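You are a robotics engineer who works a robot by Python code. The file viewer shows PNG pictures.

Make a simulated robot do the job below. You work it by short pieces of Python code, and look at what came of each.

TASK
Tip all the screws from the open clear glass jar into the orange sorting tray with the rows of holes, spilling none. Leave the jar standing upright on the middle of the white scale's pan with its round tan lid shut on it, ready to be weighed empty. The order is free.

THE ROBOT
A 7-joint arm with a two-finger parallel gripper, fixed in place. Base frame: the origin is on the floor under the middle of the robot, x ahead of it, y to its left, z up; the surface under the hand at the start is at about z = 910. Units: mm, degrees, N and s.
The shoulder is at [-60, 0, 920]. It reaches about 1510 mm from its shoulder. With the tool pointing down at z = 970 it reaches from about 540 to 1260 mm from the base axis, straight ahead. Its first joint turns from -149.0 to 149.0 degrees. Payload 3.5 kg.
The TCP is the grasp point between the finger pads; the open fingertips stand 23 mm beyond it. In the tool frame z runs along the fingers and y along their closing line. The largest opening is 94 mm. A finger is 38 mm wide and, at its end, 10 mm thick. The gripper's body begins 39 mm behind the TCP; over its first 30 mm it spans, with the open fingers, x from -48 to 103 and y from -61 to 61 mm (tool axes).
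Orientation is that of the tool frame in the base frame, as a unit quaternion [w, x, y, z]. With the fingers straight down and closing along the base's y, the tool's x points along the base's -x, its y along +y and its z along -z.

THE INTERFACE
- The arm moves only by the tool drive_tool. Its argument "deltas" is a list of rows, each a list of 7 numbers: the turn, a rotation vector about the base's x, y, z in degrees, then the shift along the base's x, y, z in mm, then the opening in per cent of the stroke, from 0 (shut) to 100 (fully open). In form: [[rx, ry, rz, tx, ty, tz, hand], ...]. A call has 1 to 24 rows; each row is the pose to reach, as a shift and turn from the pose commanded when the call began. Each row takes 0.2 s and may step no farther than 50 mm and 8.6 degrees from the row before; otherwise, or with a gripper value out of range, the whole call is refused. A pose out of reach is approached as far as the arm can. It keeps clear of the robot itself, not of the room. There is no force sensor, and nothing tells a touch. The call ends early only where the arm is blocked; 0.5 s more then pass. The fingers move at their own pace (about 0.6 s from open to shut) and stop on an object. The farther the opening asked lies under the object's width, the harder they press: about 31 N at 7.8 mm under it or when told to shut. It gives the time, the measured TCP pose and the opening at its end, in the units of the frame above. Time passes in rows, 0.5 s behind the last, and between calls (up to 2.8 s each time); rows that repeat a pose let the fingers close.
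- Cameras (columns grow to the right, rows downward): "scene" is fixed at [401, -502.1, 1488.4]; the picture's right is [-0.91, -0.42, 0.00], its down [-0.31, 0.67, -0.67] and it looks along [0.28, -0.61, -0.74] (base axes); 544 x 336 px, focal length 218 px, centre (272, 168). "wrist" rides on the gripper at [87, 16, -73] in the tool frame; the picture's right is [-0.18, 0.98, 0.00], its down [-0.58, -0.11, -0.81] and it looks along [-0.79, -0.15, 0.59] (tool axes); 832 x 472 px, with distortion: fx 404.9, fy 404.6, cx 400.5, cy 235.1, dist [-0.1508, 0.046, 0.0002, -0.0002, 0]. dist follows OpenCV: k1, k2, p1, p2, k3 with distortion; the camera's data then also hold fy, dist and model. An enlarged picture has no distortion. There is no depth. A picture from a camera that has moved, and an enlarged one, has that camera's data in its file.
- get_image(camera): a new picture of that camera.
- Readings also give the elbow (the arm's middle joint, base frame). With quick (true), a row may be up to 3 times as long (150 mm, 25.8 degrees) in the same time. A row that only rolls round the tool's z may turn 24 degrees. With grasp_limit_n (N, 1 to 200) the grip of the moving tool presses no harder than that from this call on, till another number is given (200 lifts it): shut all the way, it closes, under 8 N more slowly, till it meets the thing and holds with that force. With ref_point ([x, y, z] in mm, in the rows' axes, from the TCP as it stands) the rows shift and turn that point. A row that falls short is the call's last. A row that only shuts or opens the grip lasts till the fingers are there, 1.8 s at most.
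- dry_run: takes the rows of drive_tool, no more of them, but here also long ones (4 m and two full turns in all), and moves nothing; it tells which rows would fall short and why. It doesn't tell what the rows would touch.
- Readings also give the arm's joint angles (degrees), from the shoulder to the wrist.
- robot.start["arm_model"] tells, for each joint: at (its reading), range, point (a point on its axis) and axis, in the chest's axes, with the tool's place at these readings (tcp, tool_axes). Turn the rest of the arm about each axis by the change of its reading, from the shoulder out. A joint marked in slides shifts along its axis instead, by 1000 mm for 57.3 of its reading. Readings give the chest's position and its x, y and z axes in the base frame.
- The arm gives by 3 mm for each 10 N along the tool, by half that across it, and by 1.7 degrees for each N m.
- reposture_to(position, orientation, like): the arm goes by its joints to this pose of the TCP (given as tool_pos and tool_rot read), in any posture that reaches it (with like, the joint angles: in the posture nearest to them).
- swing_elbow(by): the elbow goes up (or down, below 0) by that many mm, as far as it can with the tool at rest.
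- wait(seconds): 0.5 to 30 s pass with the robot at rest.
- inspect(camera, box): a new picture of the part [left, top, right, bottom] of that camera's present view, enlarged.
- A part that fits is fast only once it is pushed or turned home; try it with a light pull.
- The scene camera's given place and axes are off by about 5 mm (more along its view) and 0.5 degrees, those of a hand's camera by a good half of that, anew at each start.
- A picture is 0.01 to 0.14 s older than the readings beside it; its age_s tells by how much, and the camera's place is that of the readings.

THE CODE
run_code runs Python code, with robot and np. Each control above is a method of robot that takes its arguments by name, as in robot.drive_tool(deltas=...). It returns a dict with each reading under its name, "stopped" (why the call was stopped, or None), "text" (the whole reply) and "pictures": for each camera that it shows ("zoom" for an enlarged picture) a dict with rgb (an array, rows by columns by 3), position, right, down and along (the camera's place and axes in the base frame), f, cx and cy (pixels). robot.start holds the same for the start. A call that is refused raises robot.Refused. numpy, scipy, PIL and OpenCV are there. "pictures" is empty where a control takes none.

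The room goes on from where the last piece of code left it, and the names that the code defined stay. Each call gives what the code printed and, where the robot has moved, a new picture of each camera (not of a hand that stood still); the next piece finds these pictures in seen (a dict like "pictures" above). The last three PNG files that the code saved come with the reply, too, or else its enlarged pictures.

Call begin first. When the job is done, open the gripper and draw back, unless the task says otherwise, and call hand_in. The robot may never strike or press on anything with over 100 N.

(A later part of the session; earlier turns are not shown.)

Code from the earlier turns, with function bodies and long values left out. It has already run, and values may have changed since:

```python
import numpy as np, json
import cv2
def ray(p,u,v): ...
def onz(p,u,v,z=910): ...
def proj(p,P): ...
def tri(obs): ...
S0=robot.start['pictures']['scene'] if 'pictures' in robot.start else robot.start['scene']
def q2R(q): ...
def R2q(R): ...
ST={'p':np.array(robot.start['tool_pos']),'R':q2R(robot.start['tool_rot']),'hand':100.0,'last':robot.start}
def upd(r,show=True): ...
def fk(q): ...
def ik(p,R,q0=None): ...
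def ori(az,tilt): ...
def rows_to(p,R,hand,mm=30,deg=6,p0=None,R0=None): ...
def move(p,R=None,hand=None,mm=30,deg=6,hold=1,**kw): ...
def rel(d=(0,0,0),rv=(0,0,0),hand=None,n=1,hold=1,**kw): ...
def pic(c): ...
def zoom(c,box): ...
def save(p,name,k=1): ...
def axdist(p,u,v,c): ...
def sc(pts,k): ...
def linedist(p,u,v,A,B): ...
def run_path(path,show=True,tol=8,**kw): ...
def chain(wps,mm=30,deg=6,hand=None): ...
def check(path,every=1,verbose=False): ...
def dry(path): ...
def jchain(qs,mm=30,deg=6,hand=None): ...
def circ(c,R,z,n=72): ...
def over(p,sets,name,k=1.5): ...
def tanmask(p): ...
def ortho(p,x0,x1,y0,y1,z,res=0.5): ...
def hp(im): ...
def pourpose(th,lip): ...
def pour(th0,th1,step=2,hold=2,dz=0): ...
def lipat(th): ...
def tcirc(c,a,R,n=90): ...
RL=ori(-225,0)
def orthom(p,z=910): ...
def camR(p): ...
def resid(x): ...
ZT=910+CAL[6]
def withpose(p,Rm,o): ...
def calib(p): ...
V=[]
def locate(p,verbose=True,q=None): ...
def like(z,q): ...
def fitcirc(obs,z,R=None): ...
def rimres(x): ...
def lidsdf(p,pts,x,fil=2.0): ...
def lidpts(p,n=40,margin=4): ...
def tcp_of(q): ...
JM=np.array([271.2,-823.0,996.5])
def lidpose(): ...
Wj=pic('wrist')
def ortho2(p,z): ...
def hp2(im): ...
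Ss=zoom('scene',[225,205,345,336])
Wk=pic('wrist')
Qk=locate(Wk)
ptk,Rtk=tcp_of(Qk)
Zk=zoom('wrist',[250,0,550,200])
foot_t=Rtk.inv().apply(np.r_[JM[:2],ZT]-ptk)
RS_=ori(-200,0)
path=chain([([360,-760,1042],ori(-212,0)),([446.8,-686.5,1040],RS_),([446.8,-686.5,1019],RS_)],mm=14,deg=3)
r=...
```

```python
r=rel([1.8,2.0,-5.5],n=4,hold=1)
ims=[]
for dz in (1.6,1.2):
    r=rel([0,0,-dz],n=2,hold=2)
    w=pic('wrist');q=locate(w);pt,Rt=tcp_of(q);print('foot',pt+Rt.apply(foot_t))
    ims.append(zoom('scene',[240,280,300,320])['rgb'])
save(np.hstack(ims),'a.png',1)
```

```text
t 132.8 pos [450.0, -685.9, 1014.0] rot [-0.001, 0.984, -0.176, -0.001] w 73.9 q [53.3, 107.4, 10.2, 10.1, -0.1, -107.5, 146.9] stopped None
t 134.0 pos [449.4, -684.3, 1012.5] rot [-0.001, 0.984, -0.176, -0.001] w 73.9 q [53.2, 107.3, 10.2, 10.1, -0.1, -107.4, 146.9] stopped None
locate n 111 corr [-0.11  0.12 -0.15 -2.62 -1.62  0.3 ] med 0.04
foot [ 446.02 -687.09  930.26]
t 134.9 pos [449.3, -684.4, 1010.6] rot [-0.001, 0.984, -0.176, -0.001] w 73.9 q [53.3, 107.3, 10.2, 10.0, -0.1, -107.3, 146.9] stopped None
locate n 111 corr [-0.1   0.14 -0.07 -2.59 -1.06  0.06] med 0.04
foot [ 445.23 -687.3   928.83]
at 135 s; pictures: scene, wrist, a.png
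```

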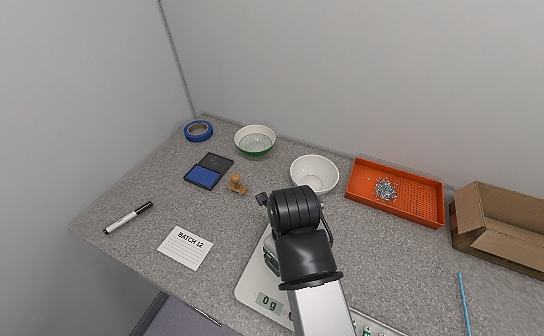

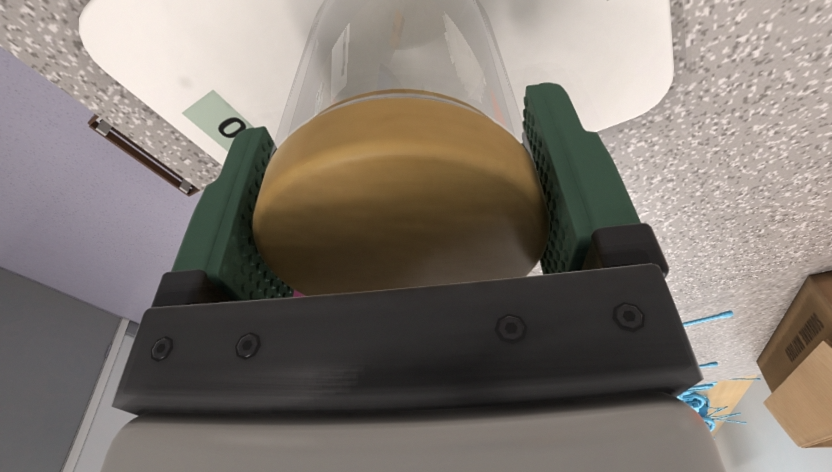

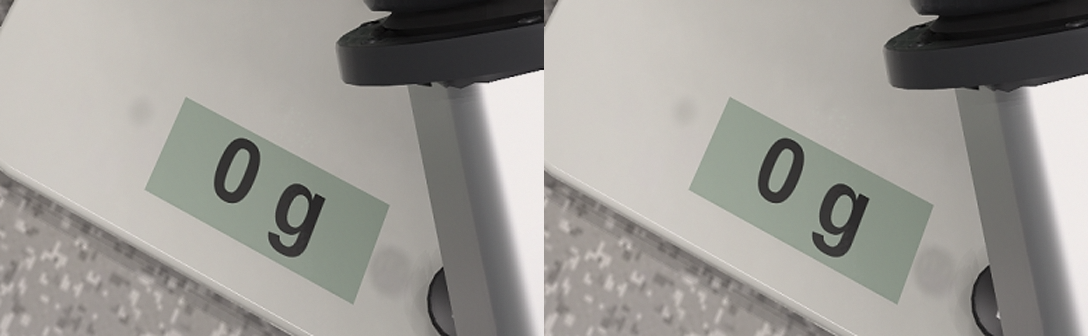

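```python
r=rel([0,0,-1.0],n=2,hold=4)
w=pic('wrist');q=locate(w);pt,Rt=tcp_of(q);print('foot',pt+Rt.apply(foot_t))
save(zoom('scene',[240,280,300,320]),'a.png',1)
```

```text
t 136.2 pos [449.8, -684.9, 1010.4] rot [-0.001, 0.984, -0.176, 0.0] w 73.9 q [53.3, 107.2, 10.2, 10.1, -0.1, -107.3, 146.9] stopped None
locate n 116 corr [-0.09  0.18  0.   -2.92 -0.99 -0.37] med 0.05
foot [ 445.34 -687.87  928.3 ]
at 136 s; pictures: scene, wrist, a.png
```

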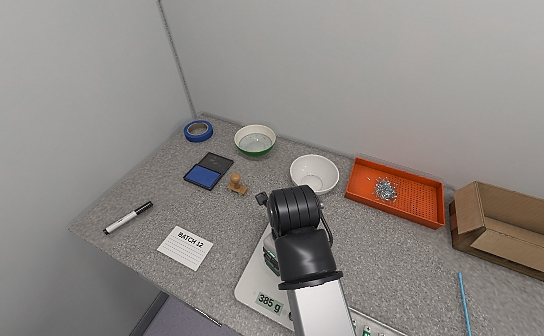

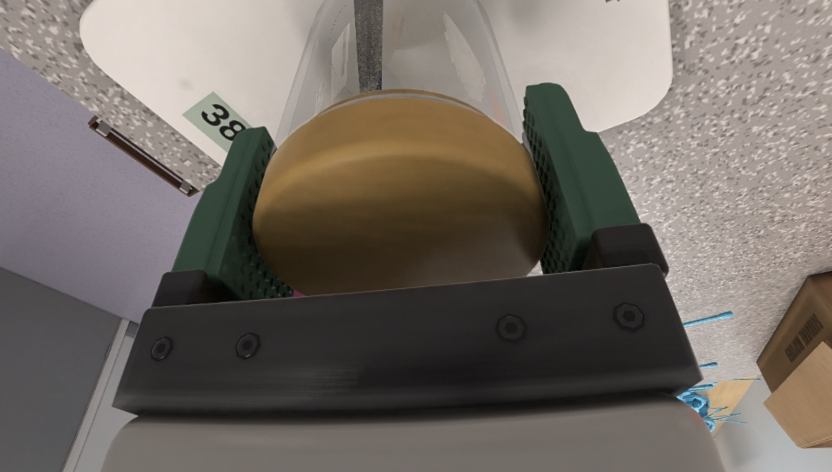

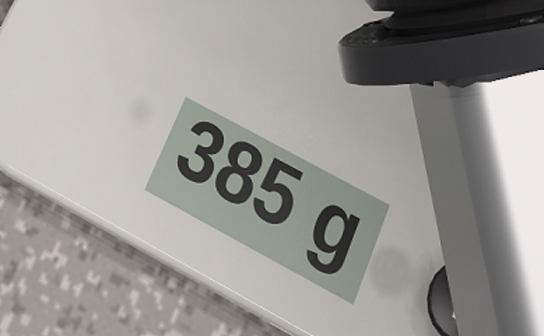

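```python
r=robot.drive_tool(deltas=[[0,0,0,0,0,0.3,h] for h in (72,78,82,88,100,100,100)]);upd(r);ST['hand']=100
r=move(ST['p']+[0,0,75],RS_,mm=12)
Wf=pic('wrist')
path=chain([([380,-860,1100],ori(-195,0)),([300,-1000,1120],ori(-185,-12))],mm=25,deg=5)
check(path,2);r=dry(path)
if 'every row is in reach' in r['text']:
    r=run_path(path+[path[-1]])
Sf=zoom('scene',[225,205,345,336]);save(Sf,'a.png',2)
Sg=zoom('scene',[255,225,320,295]);save(Sg,'b.png',2)
```

```text
t 138.2 pos [449.8, -684.6, 1010.1] rot [-0.002, 0.984, -0.175, 0.0] w 93.9 q [53.3, 107.2, 10.2, 10.1, 0.1, -107.3, 146.9] stopped None
t 140.1 pos [449.6, -685.2, 1084.8] rot [0.003, 0.984, -0.176, -0.001] w 93.9 q [53.1, 111.7, 10.9, 10.7, -0.4, -111.4, 146.9] stopped None
qmin [  54.6   109.38   11.21   11.21   -0.3  -111.25  116.38] 
qmax [  71.94  111.38   16.4    16.4    11.39 -104.35  144.91] 
qend [  71.94  109.38   16.4    16.4    11.39 -104.35  116.38]
DRY: every row is in reach
t 143.5 pos [301.1, -999.2, 1120.6] rot [0.004, 0.994, -0.041, 0.104] w 93.9 q [71.9, 109.6, 16.4, 16.3, 11.3, -104.5, 116.2] stopped None
at 144 s; pictures: scene, wrist, a.png, b.png
```

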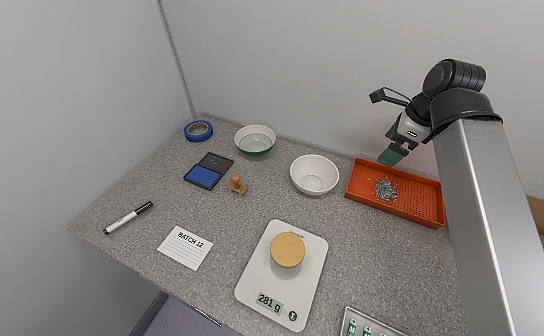

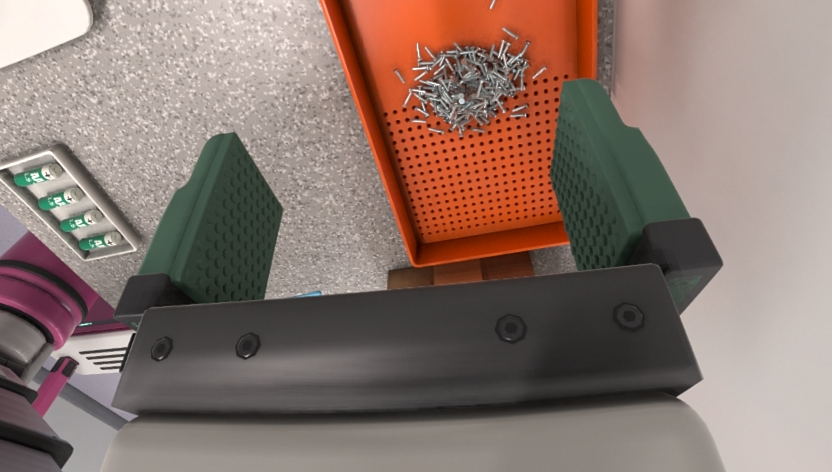

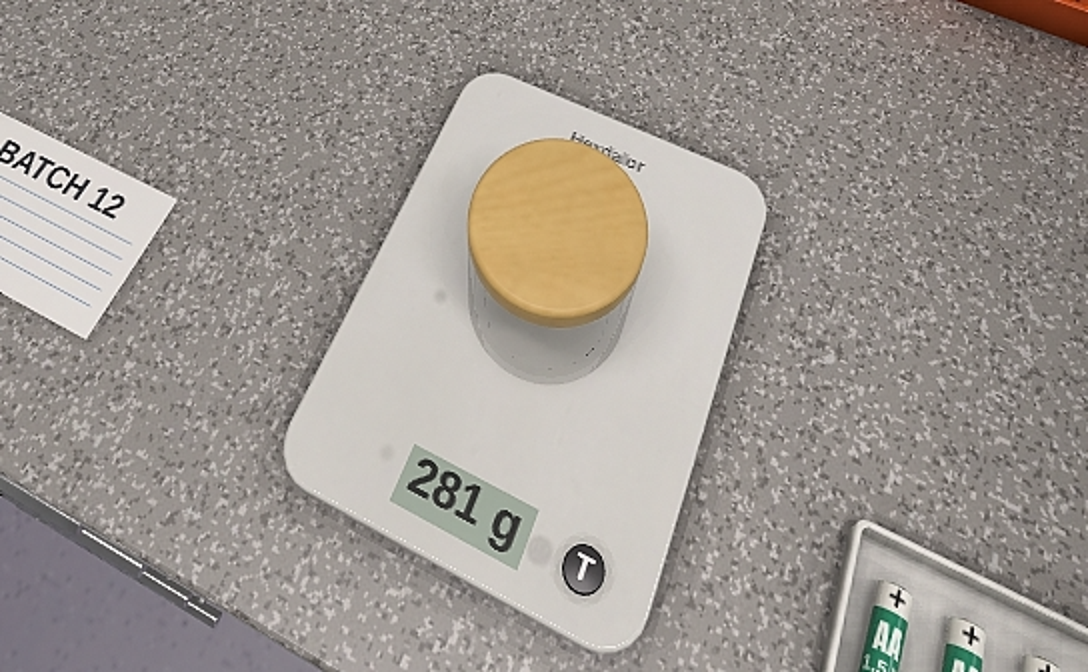

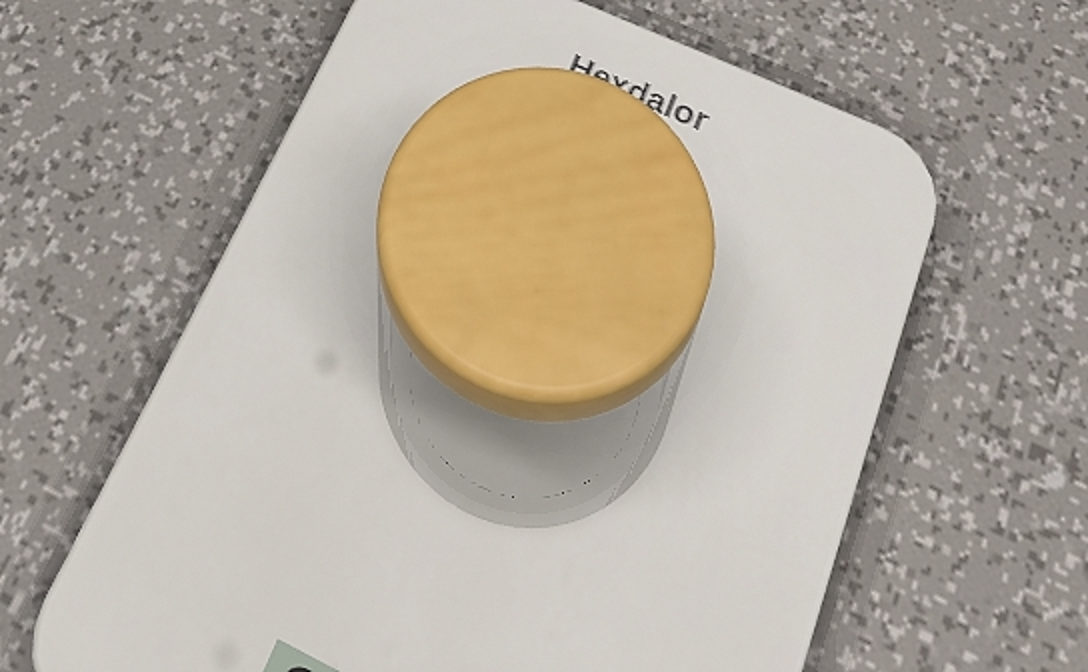

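```python
ring=sc([(410,355),(416,415),(446,462),(513,496),(563,492),(587,481),(638,415)],2)
print('foot in scene frame',fitcirc([(Sg,)+x for x in ring],929,29.2),'pan centre in scene frame',340+0.4*(62+489)/2,-550-0.4*(48+600)/2)
Wn=zoom('wrist',[290,0,640,280]);save(Wn,'a.png',1.8)
r=move([370,-1030,1130],ori(-185,10))
Wm=pic('wrist');save(zoom('wrist',[220,0,680,290]),'b.png',1.8)
r=move([150,-1000,1170],ori(-185,-20))
Sn=pic('scene')
d=cv2.GaussianBlur(np.abs(cv2.GaussianBlur(Sn['rgb'].astype(np.float32),(0,0),1)-cv2.GaussianBlur(S0['rgb'].astype(np.float32),(0,0),1)).max(2),(0,0),1)
St=zoom('scene',[300,140,460,260])
save(np.vstack([np.hstack([Sn['rgb'],np.repeat(np.clip(d*4,0,255).astype(np.uint8)[...,None],3,2)]),cv2.resize(St['rgb'],None,fx=2,fy=2,interpolation=cv2.INTER_CUBIC)]),'c.png',1.2)
```

```text
foot in scene frame (array([ 449.73, -685.63,   35.  ]), 0.3143946835667347) pan centre in scene frame 450.2 -679.6
t 145.6 pos [367.7, -1030.2, 1131.1] rot [-0.004, 0.995, -0.042, -0.085] w 93.9 q [66.1, 108.7, 18.7, 18.6, -9.4, -113.2, 115.4] stopped None
t 148.5 pos [152.4, -999.5, 1168.6] rot [0.009, 0.984, -0.045, 0.172] w 93.9 q [81.1, 112.4, 15.7, 15.6, 20.0, -106.2, 110.7] stopped None
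at 149 s; pictures: scene, wrist, a.png, b.png, c.png
```

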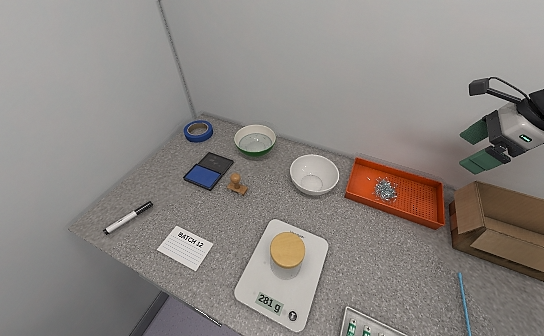

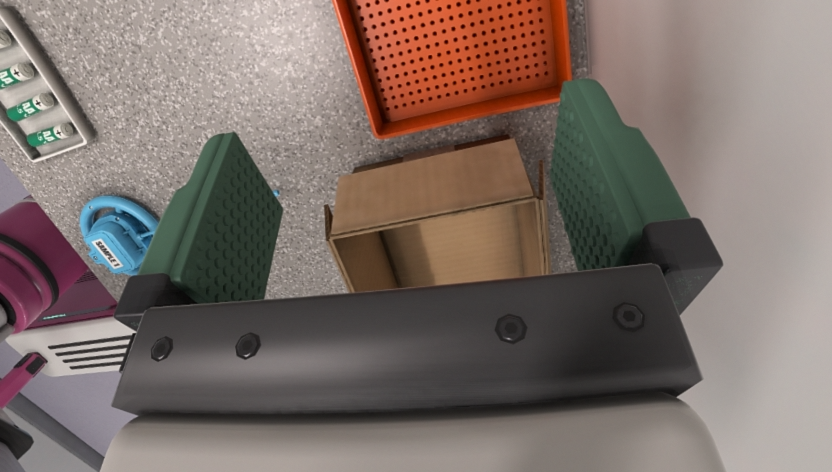

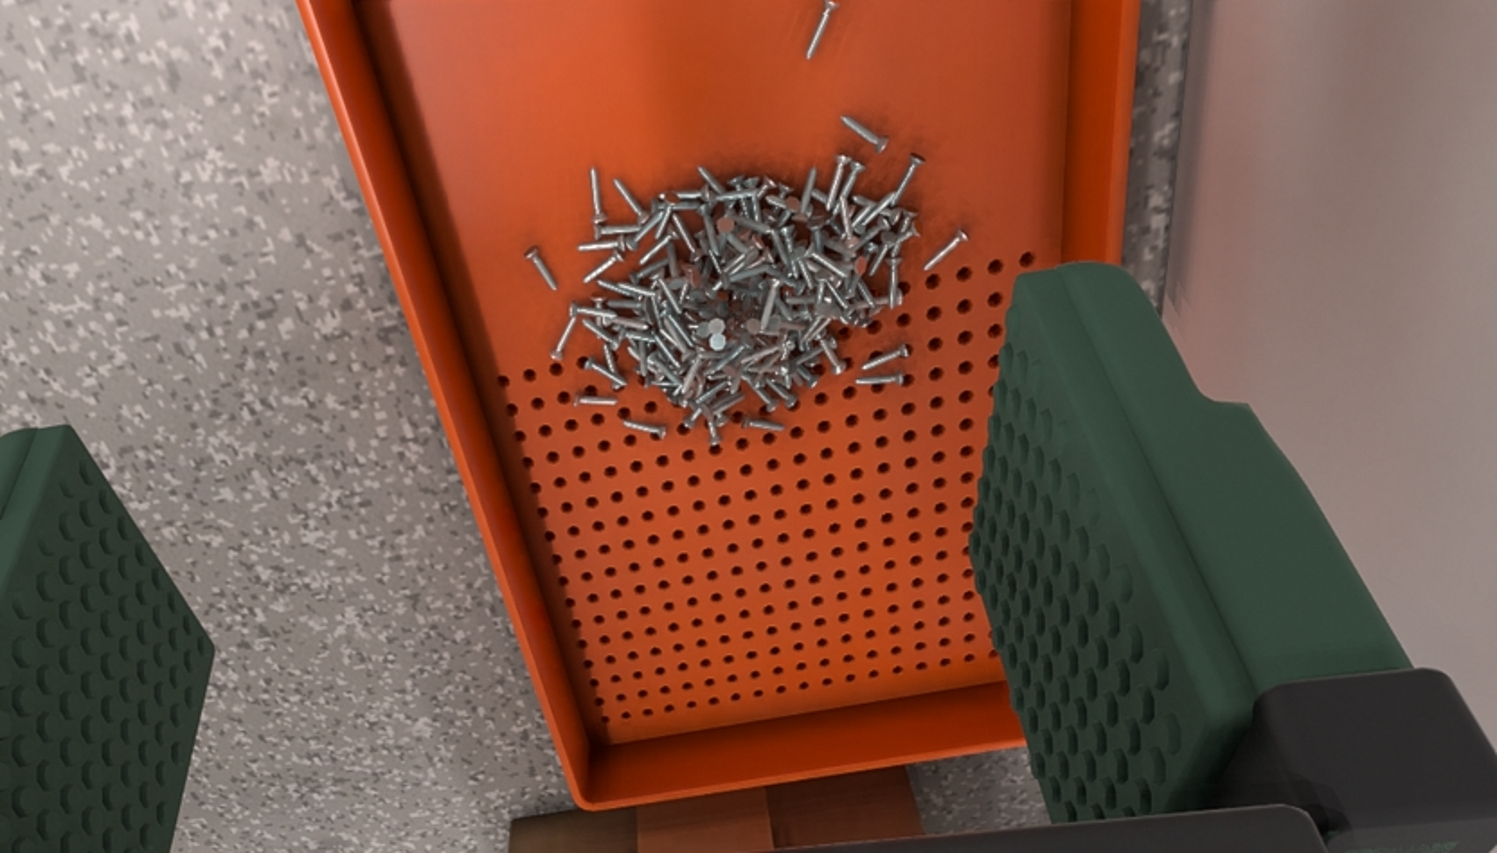

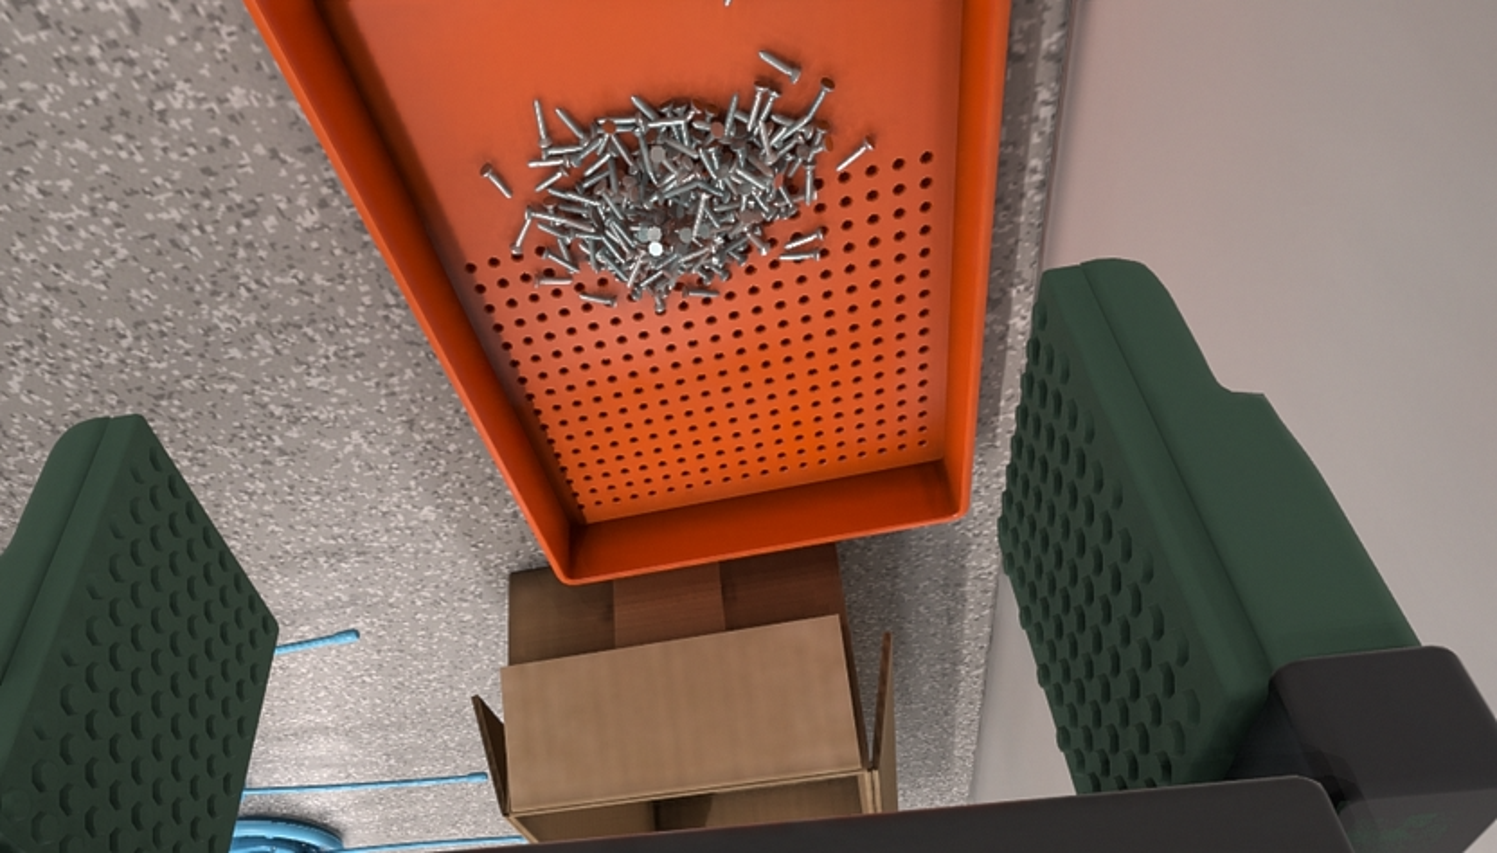

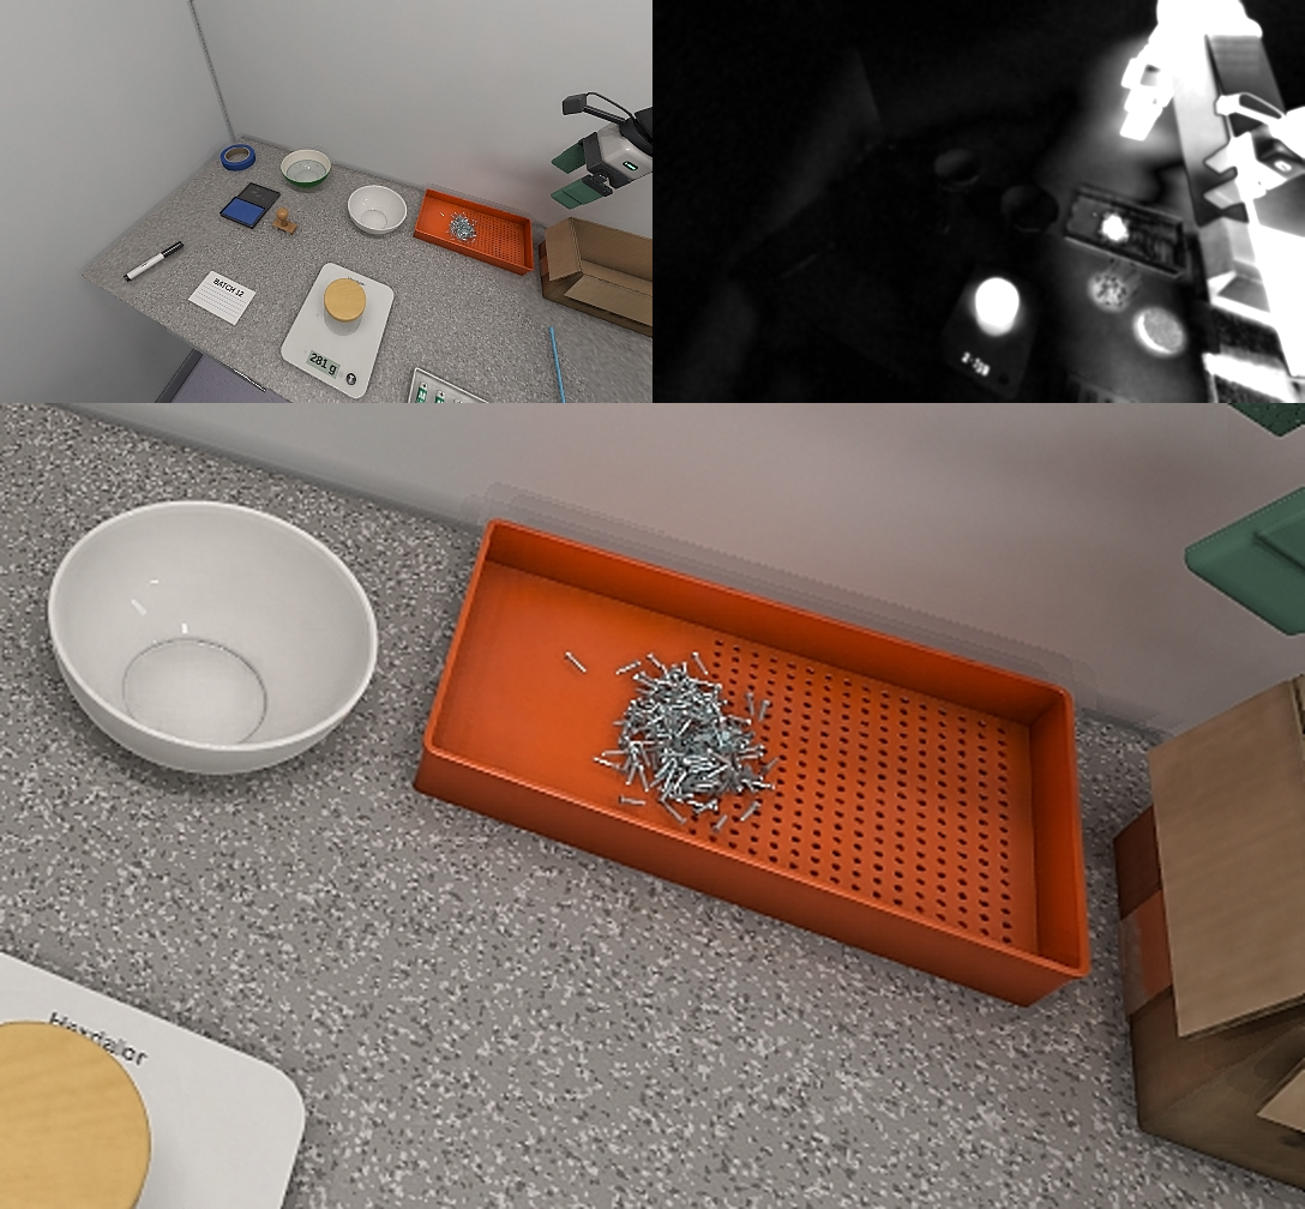

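Request:
hand_in()

```text
Handed in.
```

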